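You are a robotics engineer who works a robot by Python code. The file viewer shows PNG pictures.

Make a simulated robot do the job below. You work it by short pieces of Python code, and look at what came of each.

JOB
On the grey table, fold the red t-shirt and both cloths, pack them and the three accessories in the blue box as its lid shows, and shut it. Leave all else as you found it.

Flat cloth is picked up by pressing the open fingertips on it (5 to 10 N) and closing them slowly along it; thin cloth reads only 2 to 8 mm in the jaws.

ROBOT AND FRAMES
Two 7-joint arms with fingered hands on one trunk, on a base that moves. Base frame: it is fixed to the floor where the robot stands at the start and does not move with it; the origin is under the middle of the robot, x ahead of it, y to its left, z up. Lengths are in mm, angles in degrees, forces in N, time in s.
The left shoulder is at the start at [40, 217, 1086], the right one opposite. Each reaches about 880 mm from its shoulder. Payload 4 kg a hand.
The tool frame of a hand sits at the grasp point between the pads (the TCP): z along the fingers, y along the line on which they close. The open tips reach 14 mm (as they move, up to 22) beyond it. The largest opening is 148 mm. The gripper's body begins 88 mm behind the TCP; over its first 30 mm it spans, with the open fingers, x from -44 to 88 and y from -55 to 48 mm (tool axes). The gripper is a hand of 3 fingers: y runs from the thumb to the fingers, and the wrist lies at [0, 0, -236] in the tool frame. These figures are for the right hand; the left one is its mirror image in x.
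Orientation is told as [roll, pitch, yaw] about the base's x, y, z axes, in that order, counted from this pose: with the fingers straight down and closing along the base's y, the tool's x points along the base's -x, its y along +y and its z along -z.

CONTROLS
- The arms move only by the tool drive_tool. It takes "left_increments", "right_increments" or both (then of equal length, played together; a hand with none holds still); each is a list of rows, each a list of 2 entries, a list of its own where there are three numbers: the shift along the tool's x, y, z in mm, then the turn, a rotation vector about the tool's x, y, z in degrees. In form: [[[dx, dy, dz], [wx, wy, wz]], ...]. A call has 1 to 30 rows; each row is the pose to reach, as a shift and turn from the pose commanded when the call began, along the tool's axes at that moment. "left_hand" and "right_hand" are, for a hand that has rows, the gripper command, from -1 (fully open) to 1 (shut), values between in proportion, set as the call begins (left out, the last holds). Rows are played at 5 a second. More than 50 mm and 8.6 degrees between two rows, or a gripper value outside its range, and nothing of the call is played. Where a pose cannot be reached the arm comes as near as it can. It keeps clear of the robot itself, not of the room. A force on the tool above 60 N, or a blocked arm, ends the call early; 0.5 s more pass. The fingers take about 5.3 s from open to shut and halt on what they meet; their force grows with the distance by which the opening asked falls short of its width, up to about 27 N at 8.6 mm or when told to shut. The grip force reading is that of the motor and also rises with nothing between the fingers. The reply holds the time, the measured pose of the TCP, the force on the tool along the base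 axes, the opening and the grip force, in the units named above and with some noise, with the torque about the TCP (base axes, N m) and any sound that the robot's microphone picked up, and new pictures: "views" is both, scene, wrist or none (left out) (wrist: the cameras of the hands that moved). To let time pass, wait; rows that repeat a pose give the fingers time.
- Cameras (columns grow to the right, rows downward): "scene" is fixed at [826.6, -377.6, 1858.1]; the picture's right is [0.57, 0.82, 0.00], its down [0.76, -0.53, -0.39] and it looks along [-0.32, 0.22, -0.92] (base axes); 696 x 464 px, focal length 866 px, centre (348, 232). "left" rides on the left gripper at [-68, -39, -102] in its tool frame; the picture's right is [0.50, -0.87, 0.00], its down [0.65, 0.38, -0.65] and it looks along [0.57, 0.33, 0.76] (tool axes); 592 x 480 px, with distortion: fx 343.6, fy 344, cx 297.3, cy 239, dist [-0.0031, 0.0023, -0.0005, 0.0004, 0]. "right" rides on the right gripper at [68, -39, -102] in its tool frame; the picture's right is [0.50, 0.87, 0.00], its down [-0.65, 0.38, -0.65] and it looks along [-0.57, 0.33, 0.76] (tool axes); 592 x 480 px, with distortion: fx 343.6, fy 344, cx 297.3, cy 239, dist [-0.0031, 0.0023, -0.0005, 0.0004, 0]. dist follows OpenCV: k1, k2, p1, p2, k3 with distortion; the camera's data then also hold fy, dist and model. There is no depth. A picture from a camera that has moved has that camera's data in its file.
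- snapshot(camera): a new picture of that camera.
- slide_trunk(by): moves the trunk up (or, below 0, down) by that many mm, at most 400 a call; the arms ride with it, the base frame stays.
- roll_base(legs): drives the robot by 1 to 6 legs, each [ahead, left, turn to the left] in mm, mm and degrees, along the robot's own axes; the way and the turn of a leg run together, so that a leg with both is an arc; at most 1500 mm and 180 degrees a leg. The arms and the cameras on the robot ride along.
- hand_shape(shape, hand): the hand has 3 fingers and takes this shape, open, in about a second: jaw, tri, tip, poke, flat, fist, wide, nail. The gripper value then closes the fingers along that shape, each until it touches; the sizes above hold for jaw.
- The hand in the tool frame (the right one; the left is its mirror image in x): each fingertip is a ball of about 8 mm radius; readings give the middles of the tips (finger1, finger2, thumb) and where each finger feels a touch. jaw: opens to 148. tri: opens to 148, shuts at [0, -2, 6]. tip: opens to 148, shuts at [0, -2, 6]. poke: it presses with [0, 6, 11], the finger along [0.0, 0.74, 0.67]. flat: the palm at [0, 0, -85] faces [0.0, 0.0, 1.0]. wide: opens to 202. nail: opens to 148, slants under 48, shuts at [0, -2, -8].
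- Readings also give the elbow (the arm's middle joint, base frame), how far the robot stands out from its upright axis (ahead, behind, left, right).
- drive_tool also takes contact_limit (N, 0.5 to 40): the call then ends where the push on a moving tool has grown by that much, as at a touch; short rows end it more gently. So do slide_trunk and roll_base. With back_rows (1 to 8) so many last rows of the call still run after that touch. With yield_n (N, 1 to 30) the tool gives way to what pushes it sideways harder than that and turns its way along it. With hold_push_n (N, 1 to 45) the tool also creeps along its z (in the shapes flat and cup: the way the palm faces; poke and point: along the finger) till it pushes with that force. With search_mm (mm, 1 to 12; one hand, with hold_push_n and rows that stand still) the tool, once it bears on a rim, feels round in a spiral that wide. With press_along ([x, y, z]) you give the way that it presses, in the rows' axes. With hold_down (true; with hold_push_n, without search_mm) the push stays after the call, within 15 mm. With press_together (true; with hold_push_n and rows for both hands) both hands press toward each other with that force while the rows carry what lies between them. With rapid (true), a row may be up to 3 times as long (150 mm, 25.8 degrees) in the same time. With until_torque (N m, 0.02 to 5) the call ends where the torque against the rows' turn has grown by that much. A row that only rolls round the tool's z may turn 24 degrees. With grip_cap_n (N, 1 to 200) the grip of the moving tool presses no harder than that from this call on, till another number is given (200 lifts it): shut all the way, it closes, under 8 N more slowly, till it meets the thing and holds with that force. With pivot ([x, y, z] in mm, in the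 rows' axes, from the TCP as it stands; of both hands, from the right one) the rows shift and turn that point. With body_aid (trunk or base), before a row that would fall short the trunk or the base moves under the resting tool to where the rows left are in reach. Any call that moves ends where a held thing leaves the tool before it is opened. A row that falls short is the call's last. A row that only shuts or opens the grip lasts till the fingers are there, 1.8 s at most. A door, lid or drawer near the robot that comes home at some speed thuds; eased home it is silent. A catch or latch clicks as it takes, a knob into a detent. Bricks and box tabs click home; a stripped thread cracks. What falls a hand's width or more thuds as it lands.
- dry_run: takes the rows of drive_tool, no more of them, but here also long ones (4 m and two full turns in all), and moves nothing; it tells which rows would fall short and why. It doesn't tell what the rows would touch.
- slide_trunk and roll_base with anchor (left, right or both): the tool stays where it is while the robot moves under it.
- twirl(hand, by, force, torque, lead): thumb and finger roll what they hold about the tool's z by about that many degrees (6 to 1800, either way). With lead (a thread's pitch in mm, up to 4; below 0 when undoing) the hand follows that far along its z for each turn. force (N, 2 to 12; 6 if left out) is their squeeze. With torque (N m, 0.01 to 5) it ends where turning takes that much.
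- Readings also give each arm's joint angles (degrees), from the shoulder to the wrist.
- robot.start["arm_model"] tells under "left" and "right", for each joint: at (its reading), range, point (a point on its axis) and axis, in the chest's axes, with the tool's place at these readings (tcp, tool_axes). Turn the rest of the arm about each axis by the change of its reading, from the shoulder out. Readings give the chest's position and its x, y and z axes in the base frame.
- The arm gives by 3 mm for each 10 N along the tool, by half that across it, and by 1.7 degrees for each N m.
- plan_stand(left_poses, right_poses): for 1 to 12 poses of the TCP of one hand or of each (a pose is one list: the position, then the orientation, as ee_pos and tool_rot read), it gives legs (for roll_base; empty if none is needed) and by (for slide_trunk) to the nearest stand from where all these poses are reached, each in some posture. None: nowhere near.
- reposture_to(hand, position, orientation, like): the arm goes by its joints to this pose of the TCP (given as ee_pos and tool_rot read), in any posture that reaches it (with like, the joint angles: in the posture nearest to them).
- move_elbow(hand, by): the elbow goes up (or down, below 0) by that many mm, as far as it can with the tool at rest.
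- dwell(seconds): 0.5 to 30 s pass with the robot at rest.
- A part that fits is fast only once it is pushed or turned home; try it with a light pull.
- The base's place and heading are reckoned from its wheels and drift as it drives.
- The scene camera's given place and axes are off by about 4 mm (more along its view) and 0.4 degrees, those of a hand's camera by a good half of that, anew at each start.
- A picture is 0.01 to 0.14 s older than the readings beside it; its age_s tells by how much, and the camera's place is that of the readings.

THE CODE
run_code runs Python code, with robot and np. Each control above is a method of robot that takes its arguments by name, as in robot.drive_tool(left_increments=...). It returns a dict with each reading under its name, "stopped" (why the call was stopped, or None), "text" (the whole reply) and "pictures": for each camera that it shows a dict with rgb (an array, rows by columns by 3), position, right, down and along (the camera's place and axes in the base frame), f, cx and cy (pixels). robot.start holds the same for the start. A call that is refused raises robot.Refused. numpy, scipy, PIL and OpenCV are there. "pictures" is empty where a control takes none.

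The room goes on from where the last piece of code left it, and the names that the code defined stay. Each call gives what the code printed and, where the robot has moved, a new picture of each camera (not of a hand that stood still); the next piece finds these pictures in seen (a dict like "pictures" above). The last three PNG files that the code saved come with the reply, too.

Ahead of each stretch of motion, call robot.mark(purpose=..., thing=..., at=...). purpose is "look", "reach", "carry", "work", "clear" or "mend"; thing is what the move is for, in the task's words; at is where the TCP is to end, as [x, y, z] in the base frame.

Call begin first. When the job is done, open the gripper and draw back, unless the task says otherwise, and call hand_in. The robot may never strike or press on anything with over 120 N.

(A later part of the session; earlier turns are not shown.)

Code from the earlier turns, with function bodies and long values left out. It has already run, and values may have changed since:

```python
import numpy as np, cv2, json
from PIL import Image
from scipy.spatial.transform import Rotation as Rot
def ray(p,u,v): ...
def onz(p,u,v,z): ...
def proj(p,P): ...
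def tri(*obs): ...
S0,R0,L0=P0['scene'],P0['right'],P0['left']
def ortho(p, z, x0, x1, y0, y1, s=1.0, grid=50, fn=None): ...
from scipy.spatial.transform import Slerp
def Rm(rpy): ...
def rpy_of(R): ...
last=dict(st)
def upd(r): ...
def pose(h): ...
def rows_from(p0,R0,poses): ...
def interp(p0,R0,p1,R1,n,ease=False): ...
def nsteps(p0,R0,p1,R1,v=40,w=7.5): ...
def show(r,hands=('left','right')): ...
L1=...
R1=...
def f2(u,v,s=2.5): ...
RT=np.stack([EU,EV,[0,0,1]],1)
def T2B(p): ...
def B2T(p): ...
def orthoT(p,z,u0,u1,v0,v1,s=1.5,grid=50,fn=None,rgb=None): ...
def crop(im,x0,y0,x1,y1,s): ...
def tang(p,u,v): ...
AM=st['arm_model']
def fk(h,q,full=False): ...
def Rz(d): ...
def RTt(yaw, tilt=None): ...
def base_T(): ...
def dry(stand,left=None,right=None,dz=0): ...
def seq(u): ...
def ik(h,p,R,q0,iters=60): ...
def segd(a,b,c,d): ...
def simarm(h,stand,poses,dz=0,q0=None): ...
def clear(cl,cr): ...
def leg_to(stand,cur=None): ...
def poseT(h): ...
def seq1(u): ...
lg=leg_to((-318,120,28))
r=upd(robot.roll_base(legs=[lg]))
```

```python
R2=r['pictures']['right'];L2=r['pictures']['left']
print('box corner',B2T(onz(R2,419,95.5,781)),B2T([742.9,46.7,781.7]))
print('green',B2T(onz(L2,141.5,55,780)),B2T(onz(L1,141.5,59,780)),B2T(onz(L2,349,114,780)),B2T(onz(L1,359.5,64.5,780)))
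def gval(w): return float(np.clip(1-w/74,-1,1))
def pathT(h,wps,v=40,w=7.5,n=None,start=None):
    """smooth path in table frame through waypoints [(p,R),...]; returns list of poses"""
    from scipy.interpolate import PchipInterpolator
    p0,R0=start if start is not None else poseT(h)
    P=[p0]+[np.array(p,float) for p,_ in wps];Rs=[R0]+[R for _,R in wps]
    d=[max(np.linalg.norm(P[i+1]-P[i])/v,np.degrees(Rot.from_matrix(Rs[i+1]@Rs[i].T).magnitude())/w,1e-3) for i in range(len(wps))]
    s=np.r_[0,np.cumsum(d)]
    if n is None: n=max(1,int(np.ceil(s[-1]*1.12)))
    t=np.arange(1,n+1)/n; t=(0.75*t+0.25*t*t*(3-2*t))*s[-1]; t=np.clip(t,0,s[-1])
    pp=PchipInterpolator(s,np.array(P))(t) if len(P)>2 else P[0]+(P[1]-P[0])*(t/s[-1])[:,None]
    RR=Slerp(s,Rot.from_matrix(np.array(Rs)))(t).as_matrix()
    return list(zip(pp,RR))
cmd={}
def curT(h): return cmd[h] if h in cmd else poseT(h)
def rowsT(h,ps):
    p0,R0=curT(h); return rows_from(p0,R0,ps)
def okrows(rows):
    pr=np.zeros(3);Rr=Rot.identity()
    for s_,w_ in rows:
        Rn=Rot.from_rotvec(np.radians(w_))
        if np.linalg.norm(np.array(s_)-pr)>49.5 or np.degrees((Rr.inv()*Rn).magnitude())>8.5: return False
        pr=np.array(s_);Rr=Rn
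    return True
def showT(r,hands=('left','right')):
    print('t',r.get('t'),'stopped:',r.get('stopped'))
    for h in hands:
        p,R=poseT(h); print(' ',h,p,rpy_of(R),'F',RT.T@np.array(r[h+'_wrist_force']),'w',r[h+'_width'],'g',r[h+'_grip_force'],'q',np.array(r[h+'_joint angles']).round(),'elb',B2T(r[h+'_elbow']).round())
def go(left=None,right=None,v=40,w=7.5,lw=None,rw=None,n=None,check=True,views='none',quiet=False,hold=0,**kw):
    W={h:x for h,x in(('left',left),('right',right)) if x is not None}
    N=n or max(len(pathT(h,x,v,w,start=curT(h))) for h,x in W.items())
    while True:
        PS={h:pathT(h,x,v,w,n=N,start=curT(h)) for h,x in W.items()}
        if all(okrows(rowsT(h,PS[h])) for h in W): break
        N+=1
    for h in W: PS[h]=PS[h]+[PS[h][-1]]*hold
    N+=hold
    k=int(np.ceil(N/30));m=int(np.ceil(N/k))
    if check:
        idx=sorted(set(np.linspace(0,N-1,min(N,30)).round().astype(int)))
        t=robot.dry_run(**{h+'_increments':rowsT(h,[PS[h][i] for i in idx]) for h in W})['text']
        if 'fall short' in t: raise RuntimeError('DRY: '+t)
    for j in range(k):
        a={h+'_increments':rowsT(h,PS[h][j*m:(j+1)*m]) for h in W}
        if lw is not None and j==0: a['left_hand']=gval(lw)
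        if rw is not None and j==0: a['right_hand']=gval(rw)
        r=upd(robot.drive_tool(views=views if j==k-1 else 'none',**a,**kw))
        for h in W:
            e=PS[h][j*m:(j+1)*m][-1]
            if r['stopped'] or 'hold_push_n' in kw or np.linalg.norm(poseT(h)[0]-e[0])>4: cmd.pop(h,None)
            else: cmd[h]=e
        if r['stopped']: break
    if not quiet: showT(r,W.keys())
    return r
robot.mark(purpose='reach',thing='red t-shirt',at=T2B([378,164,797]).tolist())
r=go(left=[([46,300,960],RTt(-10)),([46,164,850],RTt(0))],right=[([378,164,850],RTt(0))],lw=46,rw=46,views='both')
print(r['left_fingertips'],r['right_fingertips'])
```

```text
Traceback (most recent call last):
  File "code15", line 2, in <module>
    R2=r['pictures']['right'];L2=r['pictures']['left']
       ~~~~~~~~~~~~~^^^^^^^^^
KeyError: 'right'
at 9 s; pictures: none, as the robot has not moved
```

```python
R2=seen['right'];L2=seen['left']
print('box corner',B2T(onz(R2,419,95.5,781)),B2T([742.9,46.7,781.7]))
print('green',B2T(onz(L2,141.5,55,780)),B2T(onz(L1,141.5,59,780)),B2T(onz(L2,349,114,780)),B2T(onz(L1,359.5,64.5,780)))
def gval(w): return float(np.clip(1-w/74,-1,1))
from scipy.interpolate import PchipInterpolator
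def pathT(h,wps,v=40,w=7.5,n=None,start=None):
    p0,R0=start if start is not None else poseT(h)
    P=[p0]+[np.array(p,float) for p,_ in wps];Rs=[R0]+[R for _,R in wps]
    d=[max(np.linalg.norm(P[i+1]-P[i])/v,np.degrees(Rot.from_matrix(Rs[i+1]@Rs[i].T).magnitude())/w,1e-3) for i in range(len(wps))]
    s=np.r_[0,np.cumsum(d)]
    if n is None: n=max(1,int(np.ceil(s[-1]*1.12)))
    t=np.arange(1,n+1)/n; t=(0.75*t+0.25*t*t*(3-2*t))*s[-1]; t=np.clip(t,0,s[-1])
    pp=PchipInterpolator(s,np.array(P))(t) if len(P)>2 else P[0]+(P[1]-P[0])*(t/s[-1])[:,None]
    RR=Slerp(s,Rot.from_matrix(np.array(Rs)))(t).as_matrix()
    return list(zip(pp,RR))
cmd={}
def curT(h): return cmd[h] if h in cmd else poseT(h)
def rowsT(h,ps):
    p0,R0=curT(h); return rows_from(p0,R0,ps)
def okrows(rows):
    pr=np.zeros(3);Rr=Rot.identity()
    for s_,w_ in rows:
        Rn=Rot.from_rotvec(np.radians(w_))
        if np.linalg.norm(np.array(s_)-pr)>49.5 or np.degrees((Rr.inv()*Rn).magnitude())>8.5: return False
        pr=np.array(s_);Rr=Rn
    return True
def showT(r,hands=('left','right')):
    print('t',r.get('t'),'stopped:',r.get('stopped'))
    for h in hands:
        p,R=poseT(h); print(' ',h,p,rpy_of(R),'F',RT.T@np.array(r[h+'_wrist_force']),'w',r[h+'_width'],'g',r[h+'_grip_force'],'q',np.array(r[h+'_joint angles']).round(),'elb',B2T(r[h+'_elbow']).round())
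def go(left=None,right=None,v=40,w=7.5,lw=None,rw=None,n=None,check=True,views='none',quiet=False,hold=0,**kw):
    W={h:x for h,x in(('left',left),('right',right)) if x is not None}
    N=n or max(len(pathT(h,x,v,w,start=curT(h))) for h,x in W.items())
    while True:
        PS={h:pathT(h,x,v,w,n=N,start=curT(h)) for h,x in W.items()}
        if all(okrows(rowsT(h,PS[h])) for h in W): break
        N+=1
    for h in W: PS[h]=PS[h]+[PS[h][-1]]*hold
    N+=hold
    k=int(np.ceil(N/30));m=int(np.ceil(N/k))
    if check:
        idx=sorted(set(np.linspace(0,N-1,min(N,30)).round().astype(int)))
        t=robot.dry_run(**{h+'_increments':rowsT(h,[PS[h][i] for i in idx]) for h in W})['text']
        if 'fall short' in t: raise RuntimeError('DRY: '+t)
    for j in range(k):
        a={h+'_increments':rowsT(h,PS[h][j*m:(j+1)*m]) for h in W}
        if lw is not None and j==0: a['left_hand']=gval(lw)
        if rw is not None and j==0: a['right_hand']=gval(rw)
        r=upd(robot.drive_tool(views=views if j==k-1 else 'none',**a,**kw))
        for h in W:
            e=PS[h][j*m:(j+1)*m][-1]
            if r['stopped'] or 'hold_push_n' in kw or np.linalg.norm(poseT(h)[0]-e[0])>4: cmd.pop(h,None)
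            else: cmd[h]=e
        if r['stopped']: break
    if not quiet: showT(r,W.keys())
    return r
robot.mark(purpose='reach',thing='red t-shirt',at=T2B([378,164,797]).tolist())
r=go(left=[([46,300,960],RTt(-10)),([46,164,840],RTt(0))],right=[([378,164,840],RTt(0))],lw=46,rw=46,v=32,views='both')
print(r['left_fingertips'],r['right_fingertips'])
```

```text
box corner [292.7 503.5 781. ] [292.8 503.7 781.7]
green [273.8 599.1 780. ] [271.9 601.4 780. ] [ 22.1 596.8 780. ] [ 21.4 598.8 780. ]
t 13.5 stopped: None
  left [ 46.7 162.9 839.9] [ 0.1 -0.2  0. ] F [ 0.2  0.3 -0.7] w 45.9 g 0.0 q [  95.   -8.  -96.  102. -118.   99.  -39.] elb [ -29.  430. 1114.]
  right [377.5 163.  840.7] [ 0.3  0.1 -0.1] F [ 0.   0.4 -0.6] w 46.2 g 0.0 q [  85.   32.  -80.   60. -135.  115.  107.] elb [ 187.  -48. 1065.]
[[-26.4, 15.2, 6.5], [27.8, 15.4, 6.1], [-0.6, -31.1, 5.9]] [[27.1, 16.1, 6.7], [-26.6, 16.4, 6.7], [0.4, -31.2, 5.2]]
at 13 s; pictures: scene, right, left
```

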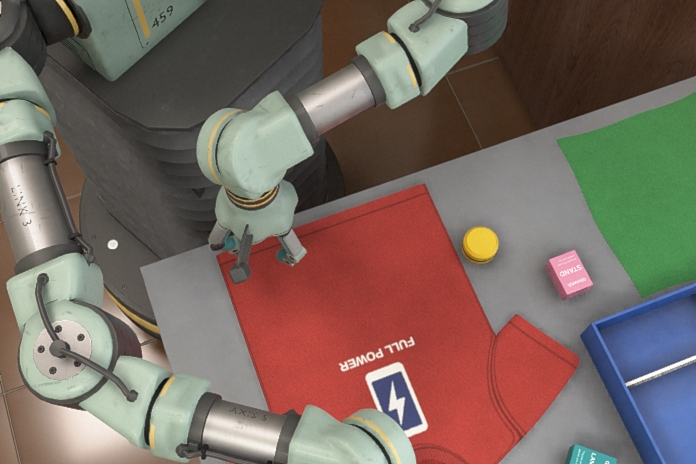

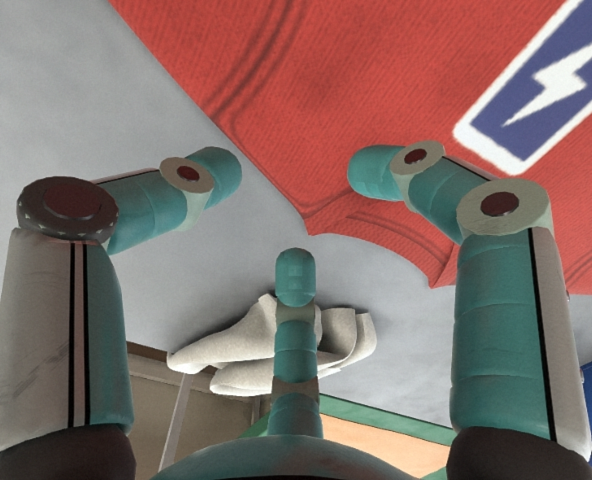

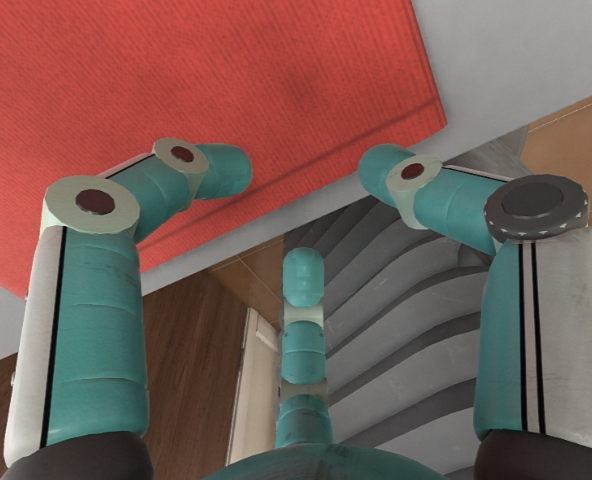

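```python
def tipsT(h):
    p,R=poseT(h); return [p+R@np.array(t) for t in last[h+'_fingertips']]
def localview(h,pic=None,z=783,half=100,s=3,c=None,grid=25):
    pic=pic or seen[h]; p=poseT(h)[0] if c is None else c
    u0,u1,v0,v1=round(p[0])-half,round(p[0])+half,round(p[1])-half,round(p[1])+half
    im=orthoT(pic,z,u0,u1,v0,v1,s,grid)
    for t in tipsT(h): cv2.circle(im,(int((v1-t[1])*s),int((u1-t[0])*s)),int(8*s),(255,255,0),1)
    return im
R3=seen['right'];L3=seen['left']
Image.fromarray(np.hstack([localview('left'),localview('right')])).save('a.png')
print('hem corner',B2T(tri((L3,447,124.5),(S0,217,256))[0]),'neck',B2T(tri((R3,308,234),(R1,*f2(1114,948)))[0]))
```

```text
hem corner [ 30.   98.3 797.8] neck [428.5 200.8 775.4]
at 13 s; pictures: a.png
```

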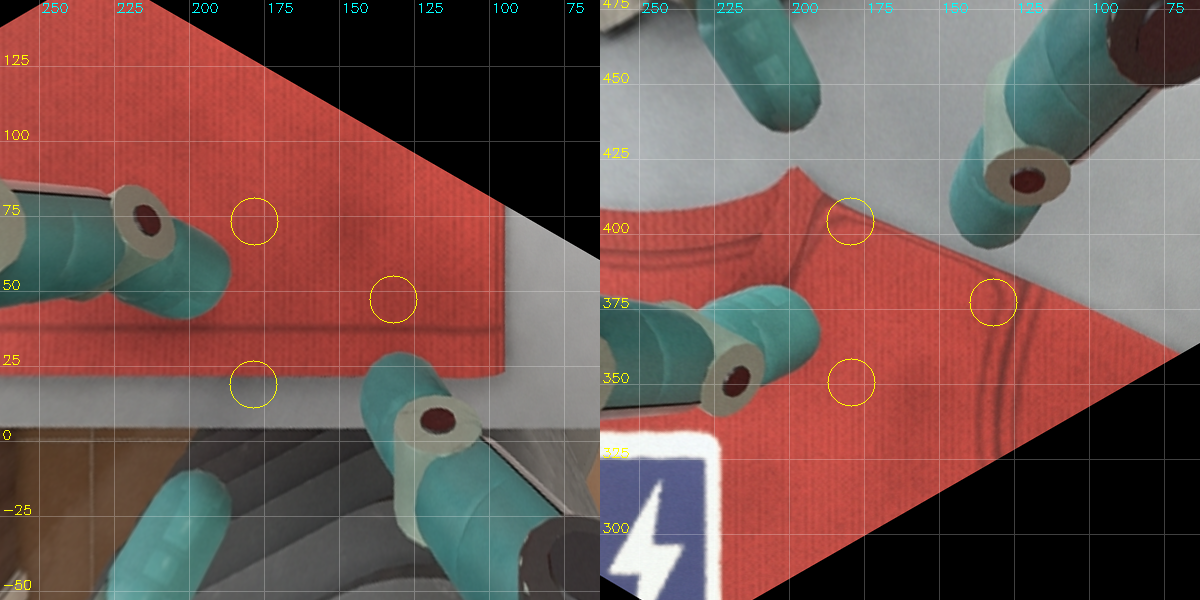

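```python
Z0=[[0,0,0],[0,0,0]]
r=go(left=[([52,168,803],RTt(0))],right=[([377,168,803],RTt(0))],v=15)
robot.mark(purpose='work',thing='red t-shirt',at=T2B([377,168,796]).tolist())
r=upd(robot.drive_tool(left_increments=[Z0]*5,right_increments=[Z0]*5,hold_push_n=8));cmd.clear();showT(r);print(r['text'])
```

```text
t 14.6 stopped: None
  left [ 53.1 167.3 802.7] [ 0.2  0.  -0. ] F [ 0.1  0.  -0.4] w 45.9 g 0.0 q [  91.   -8. -100.  100. -120.   96.  -39.] elb [ -28.  430. 1090.]
  right [376.2 167.  804.4] [ 0.3  0.1 -0.1] F [ 0.3 -0.3 -0.4] w 46.2 g 0.0 q [  81.   32.  -79.   59. -136.  111.  108.] elb [ 185.  -43. 1043.]
t 16.2 stopped: None
  left [ 53.1 167.  796.2] [ 0.2 -0.2  0. ] F [-0.1  1.1 10.3] w 46.7 g 0.0 q [  90.   -8. -100.  100. -120.   95.  -39.] elb [ -28.  429. 1085.]
  right [376.1 166.7 796. ] [ 0.3  0.  -0.1] F [-0.6 -0.6  9.8] w 45.4 g 0.0 q [  80.   31.  -79.   58. -136.  110.  108.] elb [ 185.  -42. 1037.]
t: 16.2
left_ee_pos: [429.8, -223.1, 796.2]
left_tool_rot: [0.2, -0.2, -13.8]
left_wrist_force: [0.2, 1.1, 10.3]
left_mean force: [0.36, 0.47, 5.17]
left_torque: [0.1, 0.17, -0.01]
left_width: 46.7
left_grip_force: 0.0
left_shape: jaw
left_fingertips: [[-26.1, 14.9, 6.1], [27.5, 16.7, 4.9], [-0.6, -31.1, 5.9]]
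left_joint angles: [90.5, -8.2, -100.5, 99.7, -120.5, 95.4, -38.7]
left_elbow: [414.0, 51.0, 1085.0]
right_ee_pos: [743.4, -300.4, 796.0]
right_tool_rot: [0.3, 0.0, -13.9]
right_wrist_force: [-0.7, -0.4, 9.8]
right_mean force: [0.16, -0.23, 4.38]
right_torque: [-0.12, 0.13, -0.01]
right_width: 45.4
right_grip_force: 0.0
right_shape: jaw
right_fingertips: [[26.6, 14.7, 6.4], [-25.4, 15.8, 6.6], [0.1, -29.1, 5.9]]
right_joint angles: [80.3, 31.1, -79.0, 57.6, -135.5, 109.6, 108.5]
right_elbow: [508.0, -457.0, 1037.0]
left joints allow a turn about the tool's z of: [140.0, -240.0]
right joints allow a turn about the tool's z of: [70.0, -290.0]
trunk travel left (down, up): [-256.0, 249.0]
robot x, y, heading: [60.3, -180.1, 14.2]
stands out: [700.0, 280.0, 280.0, 450.0]
chest position: [64.8, -177.5, 1086.4]
chest axes: [[0.9697, 0.2445, -0.0028], [-0.2445, 0.9697, 0.0006], [0.0029, 0.0001, 1.0]]
at 16 s; pictures: scene, right, left
```

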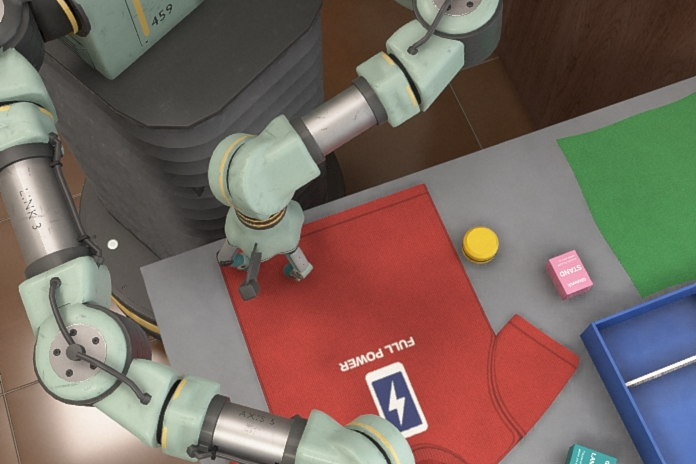

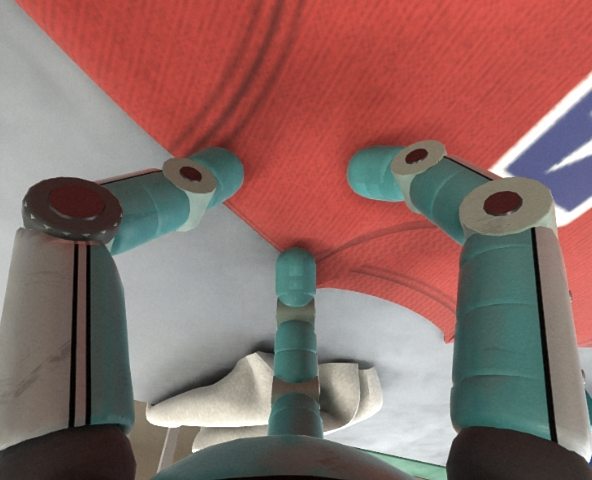

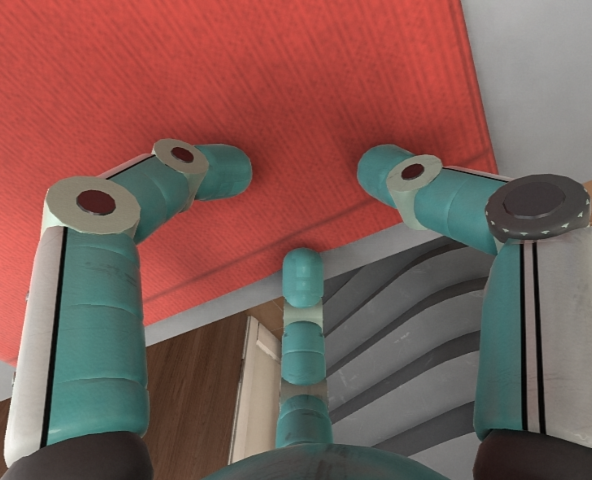

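```python
r=upd(robot.drive_tool(left_increments=[Z0]*3,right_increments=[Z0]*3,hold_push_n=8,left_hand=1,right_hand=1));cmd.clear();showT(r);print(r['text'])
```

```text
t 19.4 stopped: None
  left [ 54.6 166.5 796.2] [ 0.1 -0.4  0. ] F [ 3.4 -1.6  8.2] w 3.5 g 26.6 q [  91.   -8. -100.  100. -121.   95.  -39.] elb [ -28.  429. 1085.]
  right [375.6 167.1 795. ] [ 0.5 -0.  -0.1] F [-1.6 -0.7  8.2] w 9.5 g 26.7 q [  80.   31.  -79.   58. -136.  110.  109.] elb [ 184.  -43. 1037.]
t: 19.4
left_ee_pos: [431.1, -223.9, 796.2]
left_tool_rot: [0.1, -0.4, -13.8]
left_wrist_force: [2.9, -2.4, 8.2]
left_mean force: [2.88, -2.08, 6.24]
left_torque: [0.15, 0.04, 0.0]
left_width: 3.5
left_grip_force: 26.6
left_shape: jaw
left_fingertips: [[-10.9, 7.1, 4.2], [8.7, 8.6, 6.2], [0.2, -3.7, 5.8]]
left_joint angles: [90.6, -8.1, -100.5, 99.8, -120.6, 95.2, -38.6]
left_elbow: [414.0, 51.0, 1085.0]
right_ee_pos: [743.0, -299.9, 795.0]
right_tool_rot: [0.5, 0.0, -13.9]
right_wrist_force: [-1.7, -0.3, 8.2]
right_mean force: [-2.16, -0.28, 6.8]
right_torque: [0.06, -0.01, 0.0]
right_width: 9.5
right_grip_force: 26.7
right_shape: jaw
right_fingertips: [[10.6, 4.6, 0.0], [-5.4, 7.4, 5.1], [0.2, -5.4, 5.2]]
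right_joint angles: [80.1, 31.2, -78.9, 58.2, -135.5, 109.5, 108.8]
right_elbow: [507.0, -458.0, 1037.0]
left joints allow a turn about the tool's z of: [140.0, -240.0]
right joints allow a turn about the tool's z of: [70.0, -290.0]
trunk travel left (down, up): [-256.0, 249.0]
robot x, y, heading: [60.4, -180.1, 14.2]
stands out: [680.0, 280.0, 280.0, 450.0]
chest position: [65.5, -178.1, 1086.4]
chest axes: [[0.9696, 0.2445, -0.0033], [-0.2445, 0.9697, 0.0013], [0.0036, -0.0004, 1.0]]
at 19 s; pictures: scene, right, left
```

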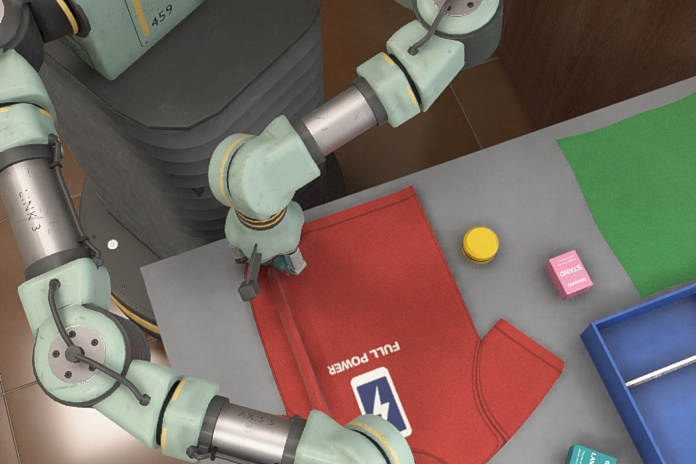

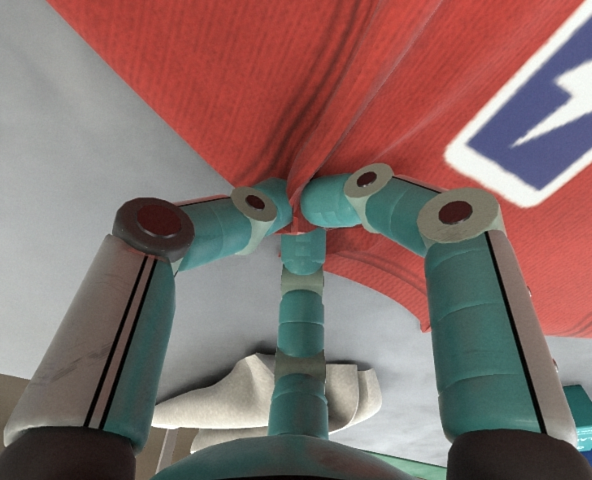

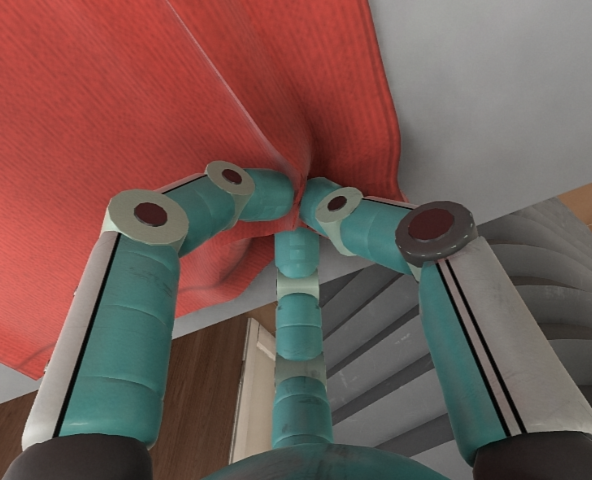

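```python
robot.mark(purpose='work',thing='red t-shirt',at=T2B([372,290,962]).tolist())
r=go(left=[([57,175,835],RTt(0,[3,0,0])),([57,290,962],RTt(0,[18,0,0]))],right=[([372,175,835],RTt(0,[3,0,0])),([372,290,962],RTt(0,[18,0,0]))],v=18,views='both')
```

```text
t 23.0 stopped: None
  left [ 56.9 290.3 958.6] [17.7  0.4  0. ] F [ 2.1  0.4 -0.4] w 3.5 g 27.0 q [ 116.   -0. -100.  101. -109.  113.  -58.] elb [ -74.  459. 1242.]
  right [372.5 290.7 956.4] [17.3  0.1  0.1] F [-1.3 -0.2 -1.8] w 9.2 g 26.9 q [  93.   21.  -72.   46. -128.  112.  107.] elb [ 179.   24. 1115.]
at 23 s; pictures: scene, right, left
```

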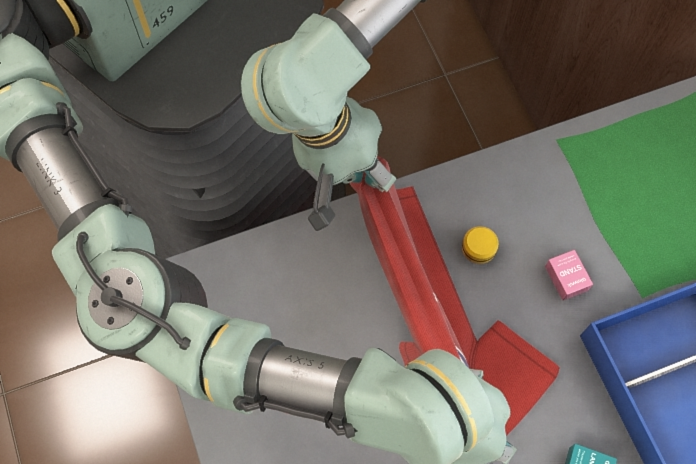

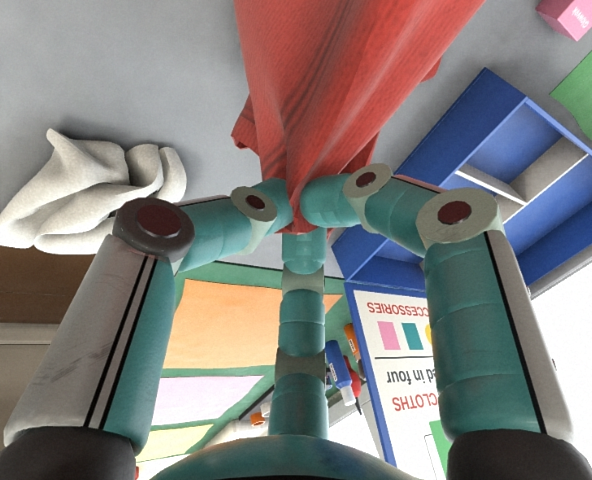

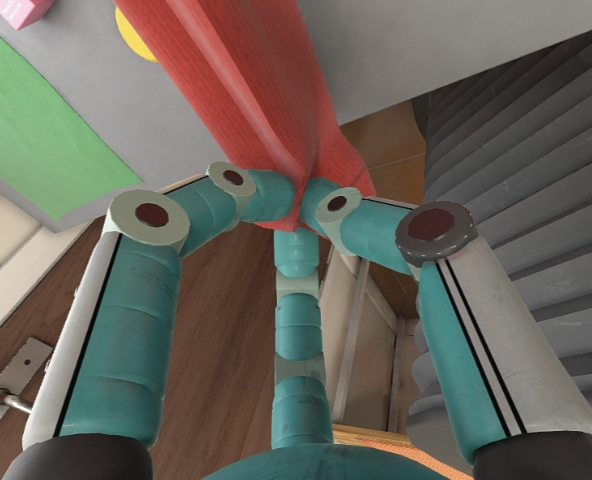

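```python
S4,R4,L4=seen['scene'],seen['right'],seen['left']
Image.fromarray(np.hstack([crop(S4['rgb'],320,150,580,464,3),crop(R4['rgb'],200,0,460,314,3)])).save('a.png')
Image.fromarray(crop(L4['rgb'],90,0,420,260,3.5)).save('b.png')
for nm,a,b in [('sl tip',(S4,404,342),(R4,249,94)),('sl tip2',(S4,400,352),(R4,231,134))]:
    X,e=tri(a,b);print(nm,B2T(X),e)
print([B2T(onz(R4,u,v,z)) for u,v in[(249,94),(231,134),(240,148)] for z in (785,820)])
```

```text
sl tip [ 292.9  227.5 1066.2] [13.3, 13.3]
sl tip2 [ 296.1  226.3 1056.2] [8.5, 8.5]
[array([399.4, 316.1, 785. ]), array([386.5, 303.4, 820. ]), array([436.3, 316.7, 785. ]), array([418.4, 304. , 820. ]), array([445.9, 329.2, 785. ]), array([426.7, 314.7, 820. ])]
at 23 s; pictures: a.png, b.png
```

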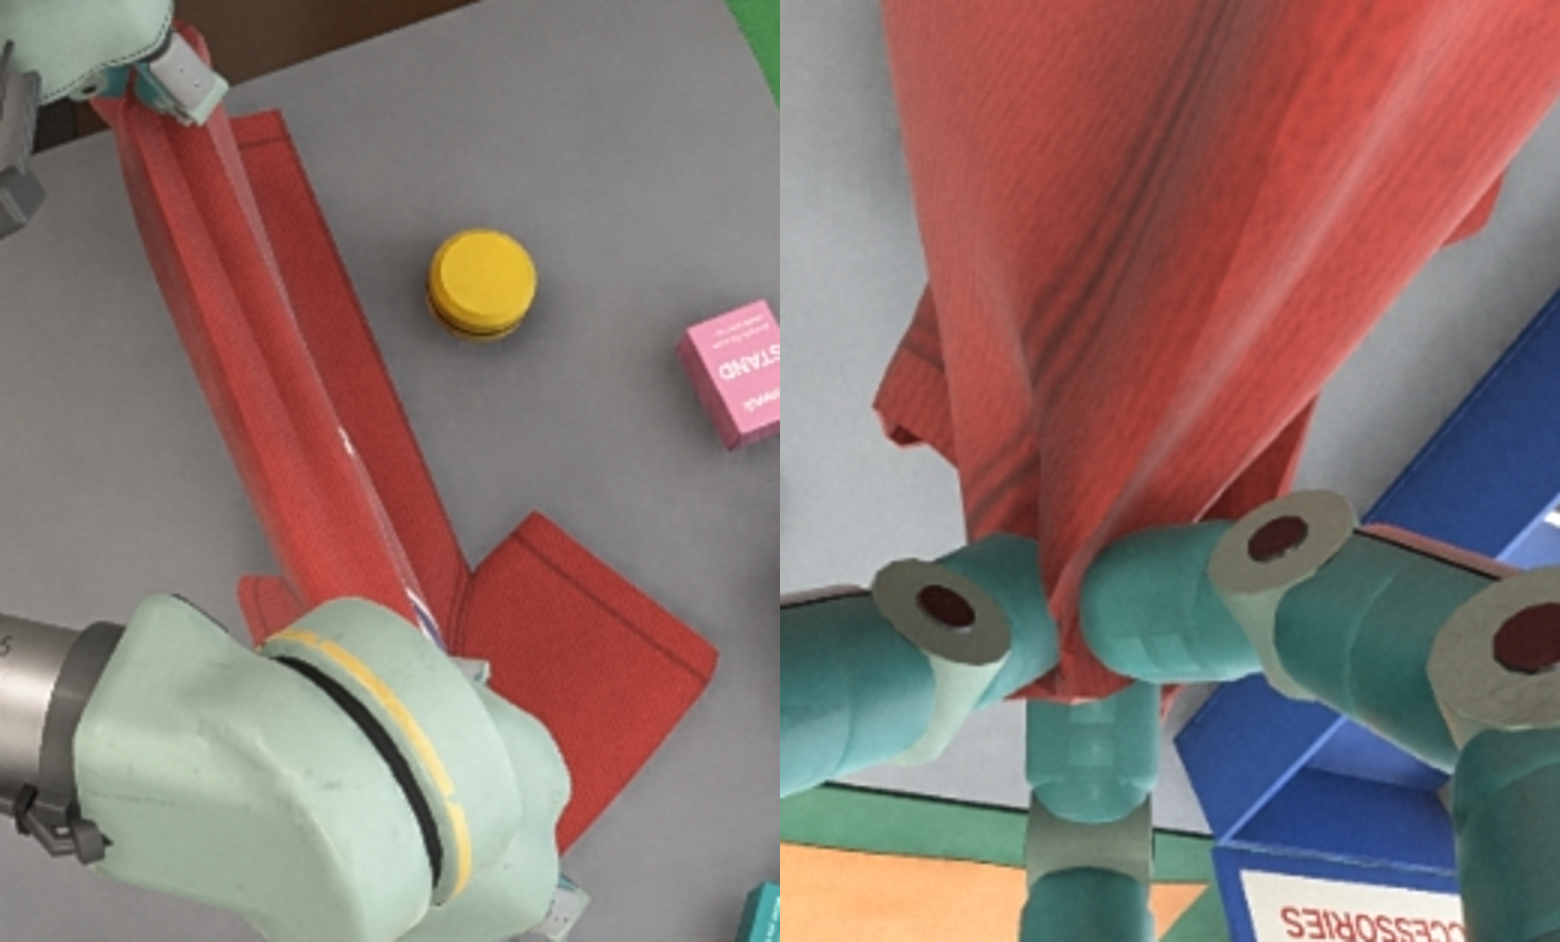

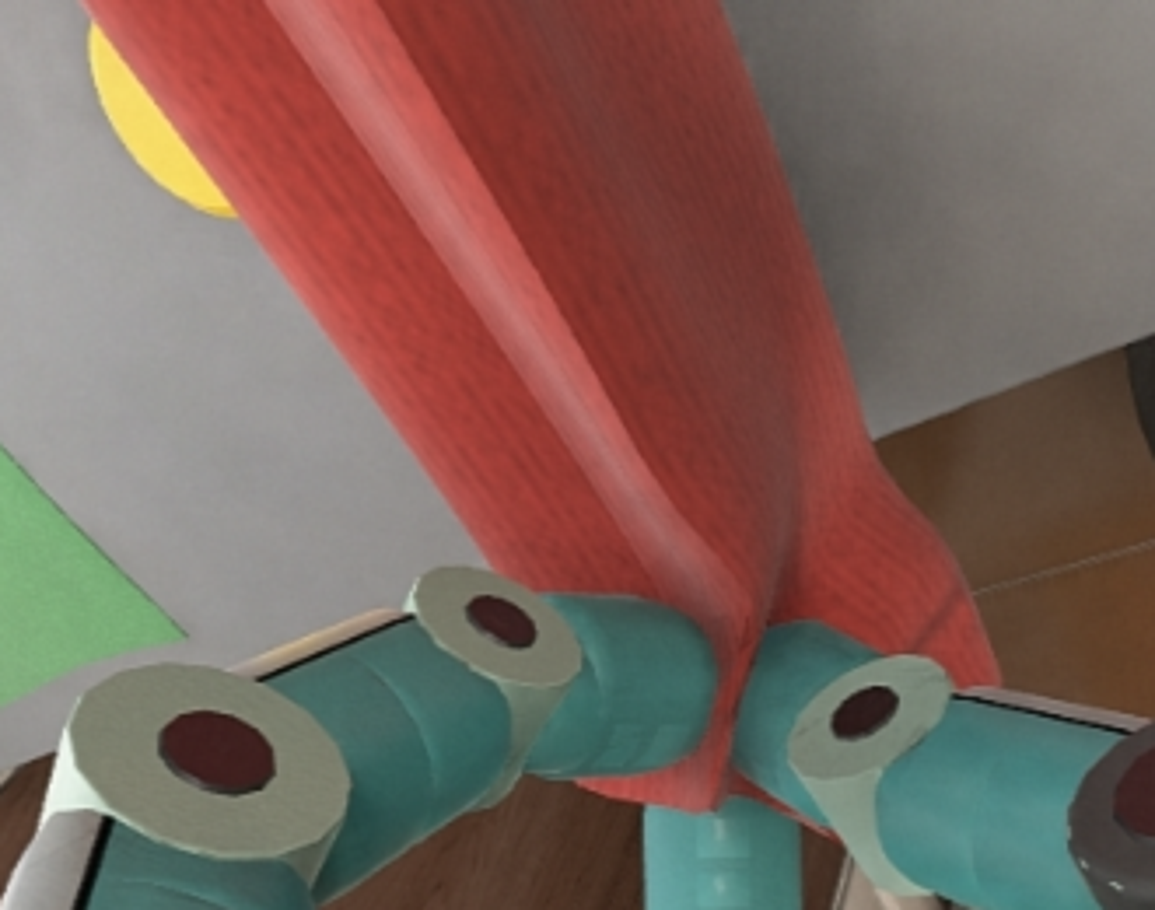

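```python
for uv in [(401,342),(400,352),(404,364)]:
    print([B2T(onz(S4,*uv,z)) for z in (783,810,840,870)])
print('flap edge',[B2T(onz(S4,376,250,z)) for z in (880,900,920)])
print('L flap corner',[B2T(onz(L4,375,195,z)) for z in (880,900,920)])
```

```text
[array([219.8, 282.6, 783. ]), array([226.2, 278.3, 810. ]), array([233.4, 273.6, 840. ]), array([240.5, 268.8, 870. ])]
[array([231.5, 276.5, 783. ]), array([237.6, 272.3, 810. ]), array([244.4, 267.7, 840. ]), array([251.2, 263.1, 870. ])]
[array([247.7, 275.2, 783. ]), array([253.4, 271.1, 810. ]), array([259.8, 266.6, 840. ]), array([266.1, 262. , 870. ])]
flap edge [array([125.5, 282.8, 880. ]), array([132.7, 279.3, 900. ]), array([139.8, 275.8, 920. ])]
L flap corner [array([ -1.8, 292.5, 880. ]), array([ 13.8, 283.7, 900. ]), array([ 29.4, 275. , 920. ])]
at 23 s; pictures: none, as the robot has not moved
```

```python
def lay(u): return [([u,215,888],RTt(0,[14,0,0])),([u,165,848],RTt(0,[9,0,0])),([u,135,817],RTt(0,[4,0,0])),([u,122,804],RTt(0,[2,0,0]))]
robot.mark(purpose='work',thing='red t-shirt',at=T2B([372,122,804]).tolist())
r=go(left=lay(57),right=lay(372),v=15,views='both')
```

```text
t 27.4 stopped: None
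  left [ 55.5 122.5 800.8] [2.3 0.5 0. ] F [2.4 0.4 0.1] w 3.5 g 26.8 q [  92.  -16. -100.   93. -119.   98.  -38.] elb [ -18.  378. 1090.]
  right [371.7 122.  803.4] [2.3 0.  0. ] F [-1.6  0.5 -0.3] w 9.2 g 27.4 q [  80.   40.  -78.   68. -133.  109.  110.] elb [ 182.  -98. 1040.]
at 27 s; pictures: scene, right, left
```

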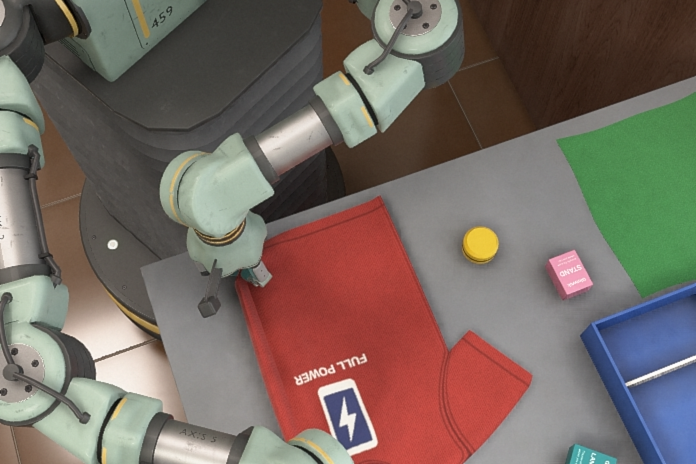

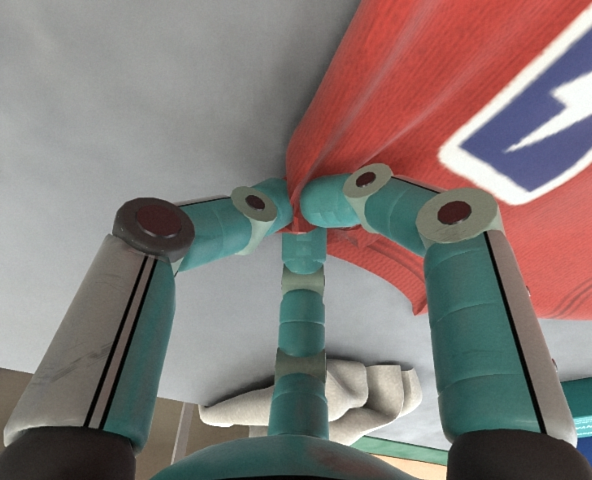

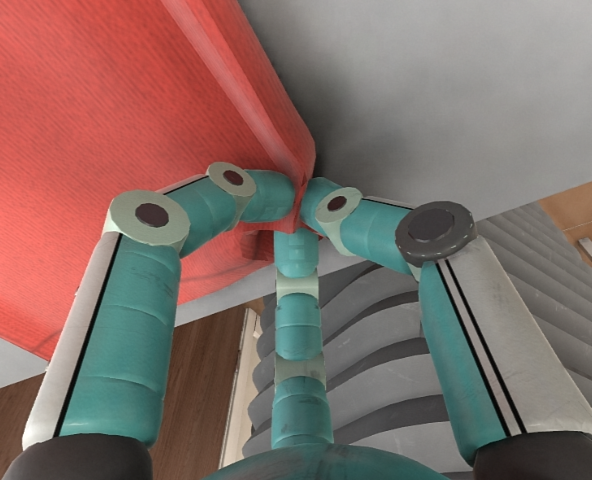

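```python
def grip(lw=None,rw=None,rows=1,**kw):
    a={}
    if lw is not None: a.update(left_increments=[Z0]*rows,left_hand=gval(lw))
    if rw is not None: a.update(right_increments=[Z0]*rows,right_hand=gval(rw))
    r=upd(robot.drive_tool(**a,**kw))
    if 'hold_push_n' in kw:
        if lw is not None: cmd.pop('left',None)
        if rw is not None: cmd.pop('right',None)
    showT(r,[h for h,x in(('left',lw),('right',rw)) if x is not None]); return r
robot.mark(purpose='clear',thing='red t-shirt',at=T2B([372,150,880]).tolist())
grip(28,28)
r=go(left=[([57,122,835],RTt(0)),([55,160,880],RTt(0))],right=[([372,122,835],RTt(0)),([372,160,880],RTt(0))],lw=46,rw=46,v=22,views='both')
orthoT(r['pictures']['scene'],785,-30,500,-30,530,2,fn='a.png');
```

```text
t 28.7 stopped: None
  left [ 55.3 122.3 800.5] [ 2.3  0.5 -0.1] F [ 0.1 -0.2 -0.3] w 28.6 g 0.1 q [  92.  -16. -100.   94. -119.   98.  -38.] elb [ -18.  378. 1090.]
  right [372.  122.3 803.5] [2.3 0.  0. ] F [0.1 0.7 0.1] w 27.8 g 0.1 q [  80.   40.  -78.   67. -133.  109.  110.] elb [ 182.  -97. 1040.]
t 30.4 stopped: None
  left [ 54.2 160.4 876.7] [0.2 0.5 0. ] F [ 0.5  0.1 -1.2] w 45.9 g 0.0 q [  99.   -8.  -94.   99. -113.  101.  -42.] elb [ -31.  425. 1142.]
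  right [372.3 160.4 879.1] [ 0.2  0.1 -0. ] F [-0.1 -0.1 -0.6] w 45.1 g 0.0 q [  90.   33.  -83.   62. -133.  118.  106.] elb [ 188.  -54. 1090.]
at 30 s; pictures: scene, right, left, a.png
```

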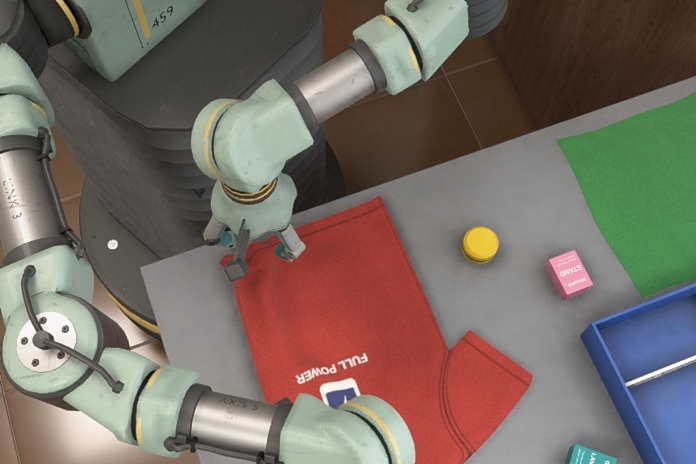

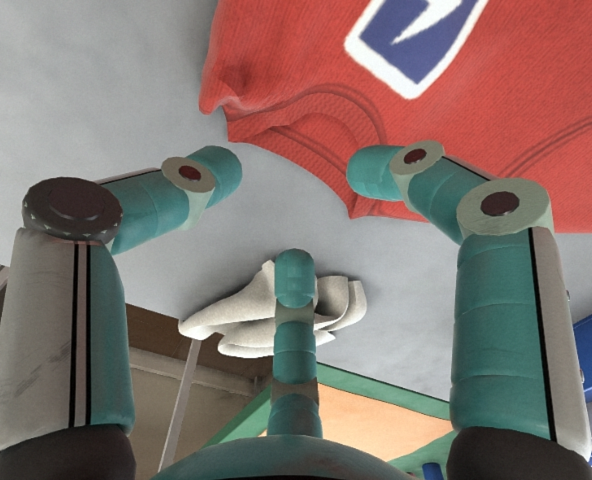

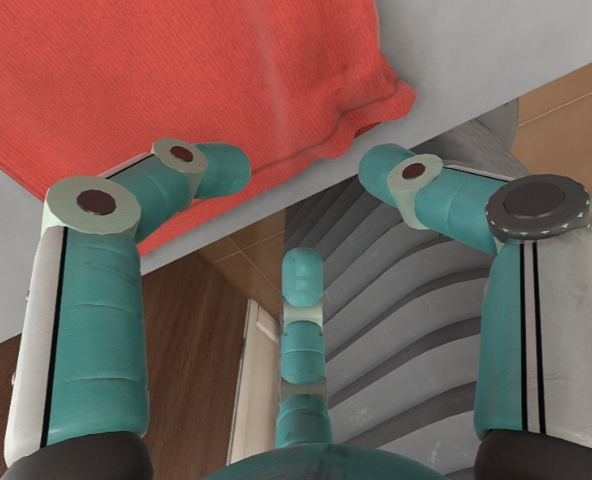

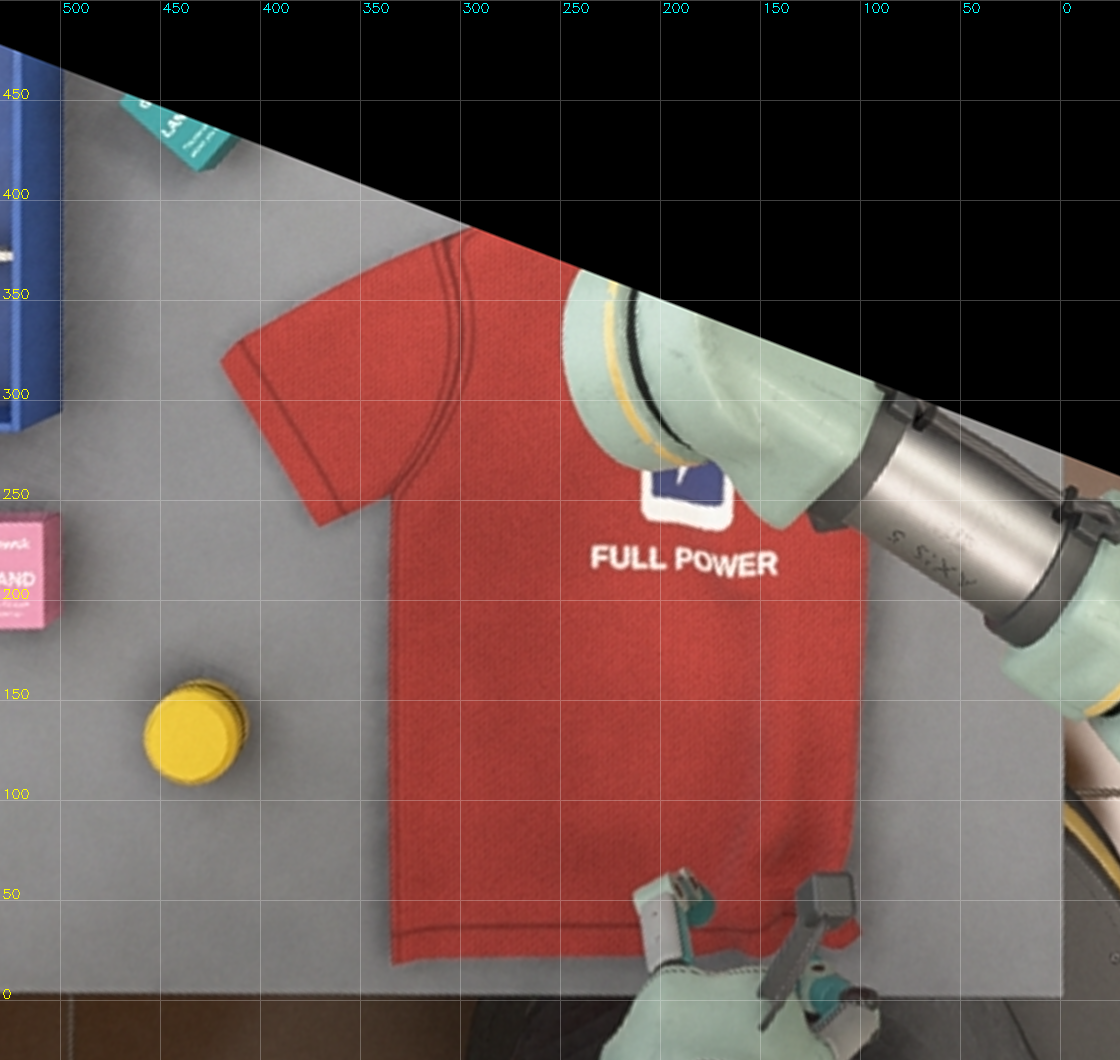

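```python
def seq2(u): return [([u,272,840],RTt(0)),([u,272,795],RTt(0)),([u,235,880],RTt(0,[-6,0,0])),([u,105,960],RTt(0,[-18,0,0])),([u,255,803],RTt(0))]
stand=(-298,170,28)
print(dry(stand,left=seq2(54),right=seq2(372)))
l=simarm('left',stand,seq2(54));rr=simarm('right',stand,seq2(372))
print('clear',[int(clear(a[2],b[2])) for a,b in zip(l,rr)],'Lq2',[int(a[0][1]) for a in l],'Rq4',[int(a[0][3]) for a in rr],'err',[int(a[1]) for a in l],[int(a[1]) for a in rr])
def roll(stand,**kw):
    r=upd(robot.roll_base(legs=[leg_to(stand)],**kw)); cmd.clear(); showT(r); print('base',base_T()); return r
if max(a[1] for a in l+rr)<2:
    robot.mark(purpose='reach',thing='red t-shirt',at=T2B([372,272,797]).tolist())
    roll(stand)
    r=go(left=[([52,272,840],RTt(0))],right=[([370,272,840],RTt(0))],v=25,views='both')
    Image.fromarray(np.hstack([localview('left',r['pictures']['left']),localview('right',r['pictures']['right'])])).save('a.png')
```

```text
every row is in reach
clear [240, 239, 233, 173, 235] Lq2 [1, 0, 0, -13, -1] Rq4 [56, 55, 58, 68, 59] err [0, 0, 0, 0, 0] [0, 0, 0, 0, 0]
t 32.2 stopped: None
  left [ 71.5 208.7 876.7] [0.2 0.4 0.1] F [ 0.5 -0.6 -1.1] w 45.9 g 0.0 q [  99.   -8.  -94.  100. -113.  101.  -42.] elb [ -14.  474. 1141.]
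  right [389.5 209.3 879.9] [0.3 0.1 0.1] F [ 0.2  0.4 -1. ] w 45.1 g 0.1 q [  90.   34.  -83.   62. -133.  118.  106.] elb [ 207.   -5. 1091.]
base [-299.5  171.2   28.1]
t 33.5 stopped: None
  left [ 52.3 272.9 839.7] [-0.1  0.   0.1] F [-0.1  0.1 -0.3] w 45.9 g 0.0 q [  96.    2.  -98.  110. -117.   97.  -40.] elb [ -33.  536. 1120.]
  right [370.1 272.9 839.6] [0.2 0.1 0.1] F [ 0.4 -0.1 -0.1] w 45.1 g 0.1 q [  86.   26.  -82.   59. -134.  114.  113.] elb [ 203.   43. 1065.]
at 34 s; pictures: scene, right, left, a.png
```

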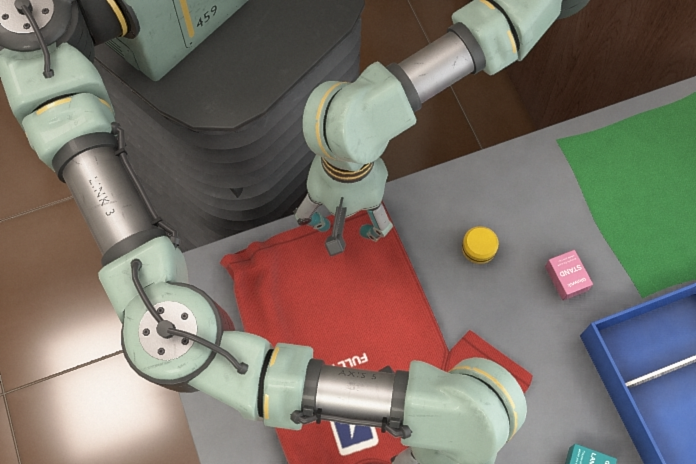

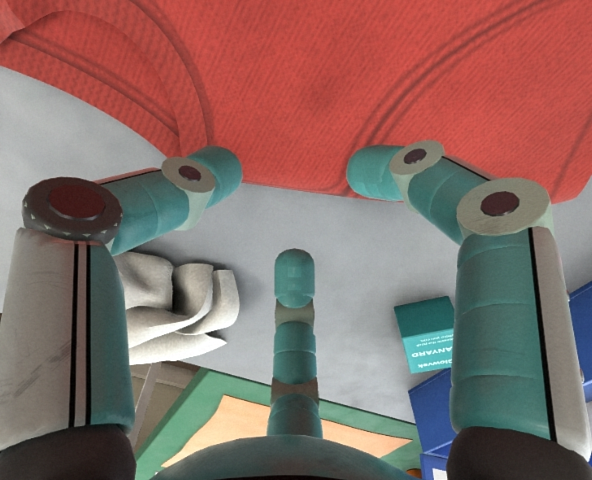

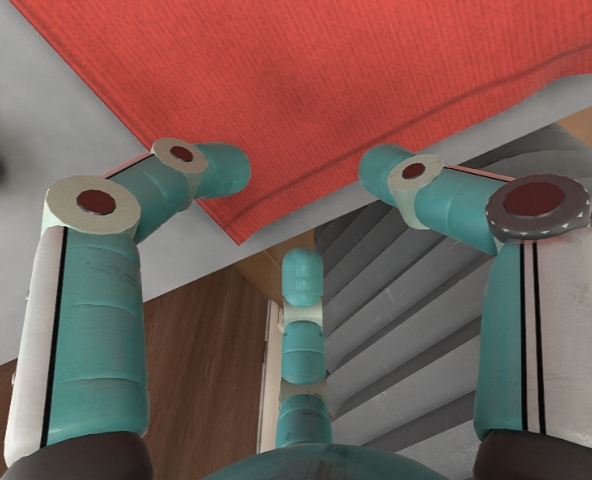

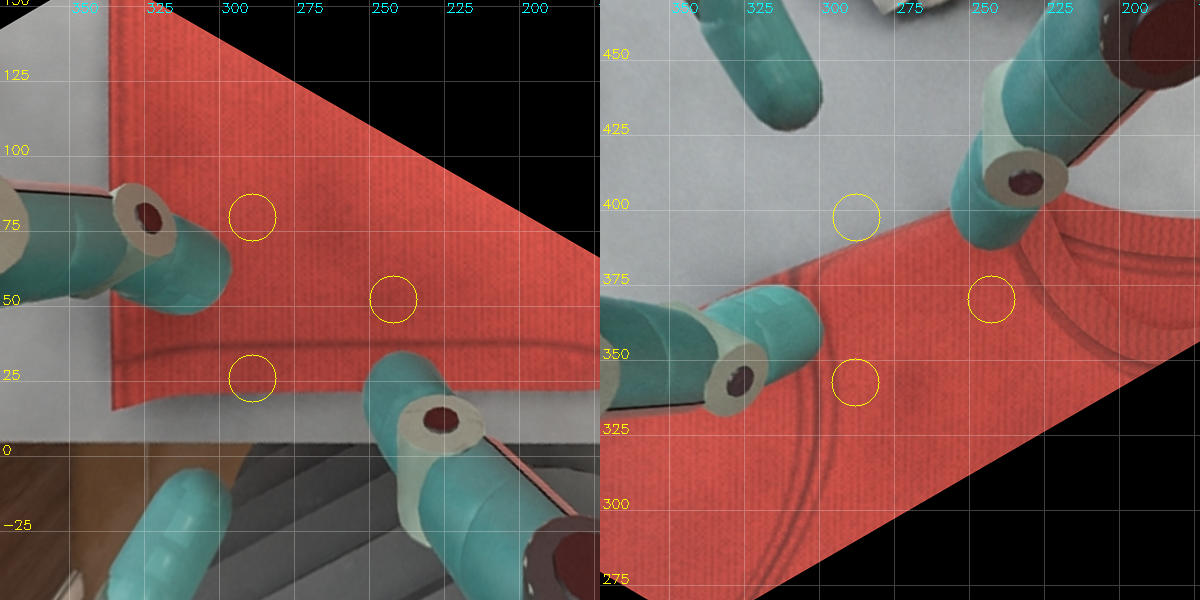

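```python
def press_pinch(hands,f=8,rows=5):
    a={h+'_increments':[Z0]*rows for h in hands}
    r=upd(robot.drive_tool(hold_push_n=f,**a)); [cmd.pop(h,None) for h in hands]; showT(r,hands)
    a={h+'_increments':[Z0]*2 for h in hands}; a.update({h+'_hand':1 for h in hands})
    r=upd(robot.drive_tool(hold_push_n=f,**a)); showT(r,hands); print([r[h+'_fingertips'] for h in hands]); return r
r=go(left=[([51,276,802],RTt(0))],right=[([364,276,801],RTt(0))],v=15)
robot.mark(purpose='work',thing='red t-shirt',at=T2B([364,276,796]).tolist())
r=press_pinch(['left','right'],rows=4)
```

```text
t 34.7 stopped: None
  left [ 50.9 277.  801.7] [-0.   0.1  0.1] F [ 0.6 -0.3 -0.3] w 45.9 g 0.1 q [  92.    2. -101.  110. -120.   94.  -39.] elb [ -33.  538. 1095.]
  right [364.5 276.8 800.8] [0.2 0.1 0.1] F [-0.1 -0.2 -0.5] w 45.1 g 0.1 q [  82.   25.  -81.   60. -135.  110.  116.] elb [ 201.   45. 1041.]
t 36.1 stopped: None
  left [ 51.  276.5 796.1] [ 0.  -0.1  0.1] F [ 0.2  1.6 11.9] w 47.0 g 0.1 q [  92.    2. -102.  109. -121.   94.  -39.] elb [ -32.  536. 1091.]
  right [363.6 277.4 795.7] [0.2 0.  0.2] F [0.5 0.  9.2] w 47.0 g 0.0 q [  81.   25.  -81.   59. -135.  110.  116.] elb [ 200.   47. 1037.]
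t 39.3 stopped: None
  left [ 52.  276.2 796.3] [-0.1 -0.1  0.1] F [ 2.5 -0.8  5.7] w 4.6 g 27.4 q [  92.    2. -102.  109. -121.   94.  -39.] elb [ -33.  537. 1091.]
  right [363.9 277.1 795.7] [0.3 0.  0.1] F [-2.  -2.2  7.8] w 6.5 g 26.5 q [  81.   25.  -80.   59. -135.  110.  116.] elb [ 200.   46. 1037.]
[[[-11.3, 6.6, 4.2], [9.1, 7.3, 6.1], [0.0, -6.7, 6.6]], [[9.0, 5.3, 1.4], [-5.9, 7.0, 6.9], [0.1, -7.1, 5.3]]]
at 39 s; pictures: scene, right, left
```

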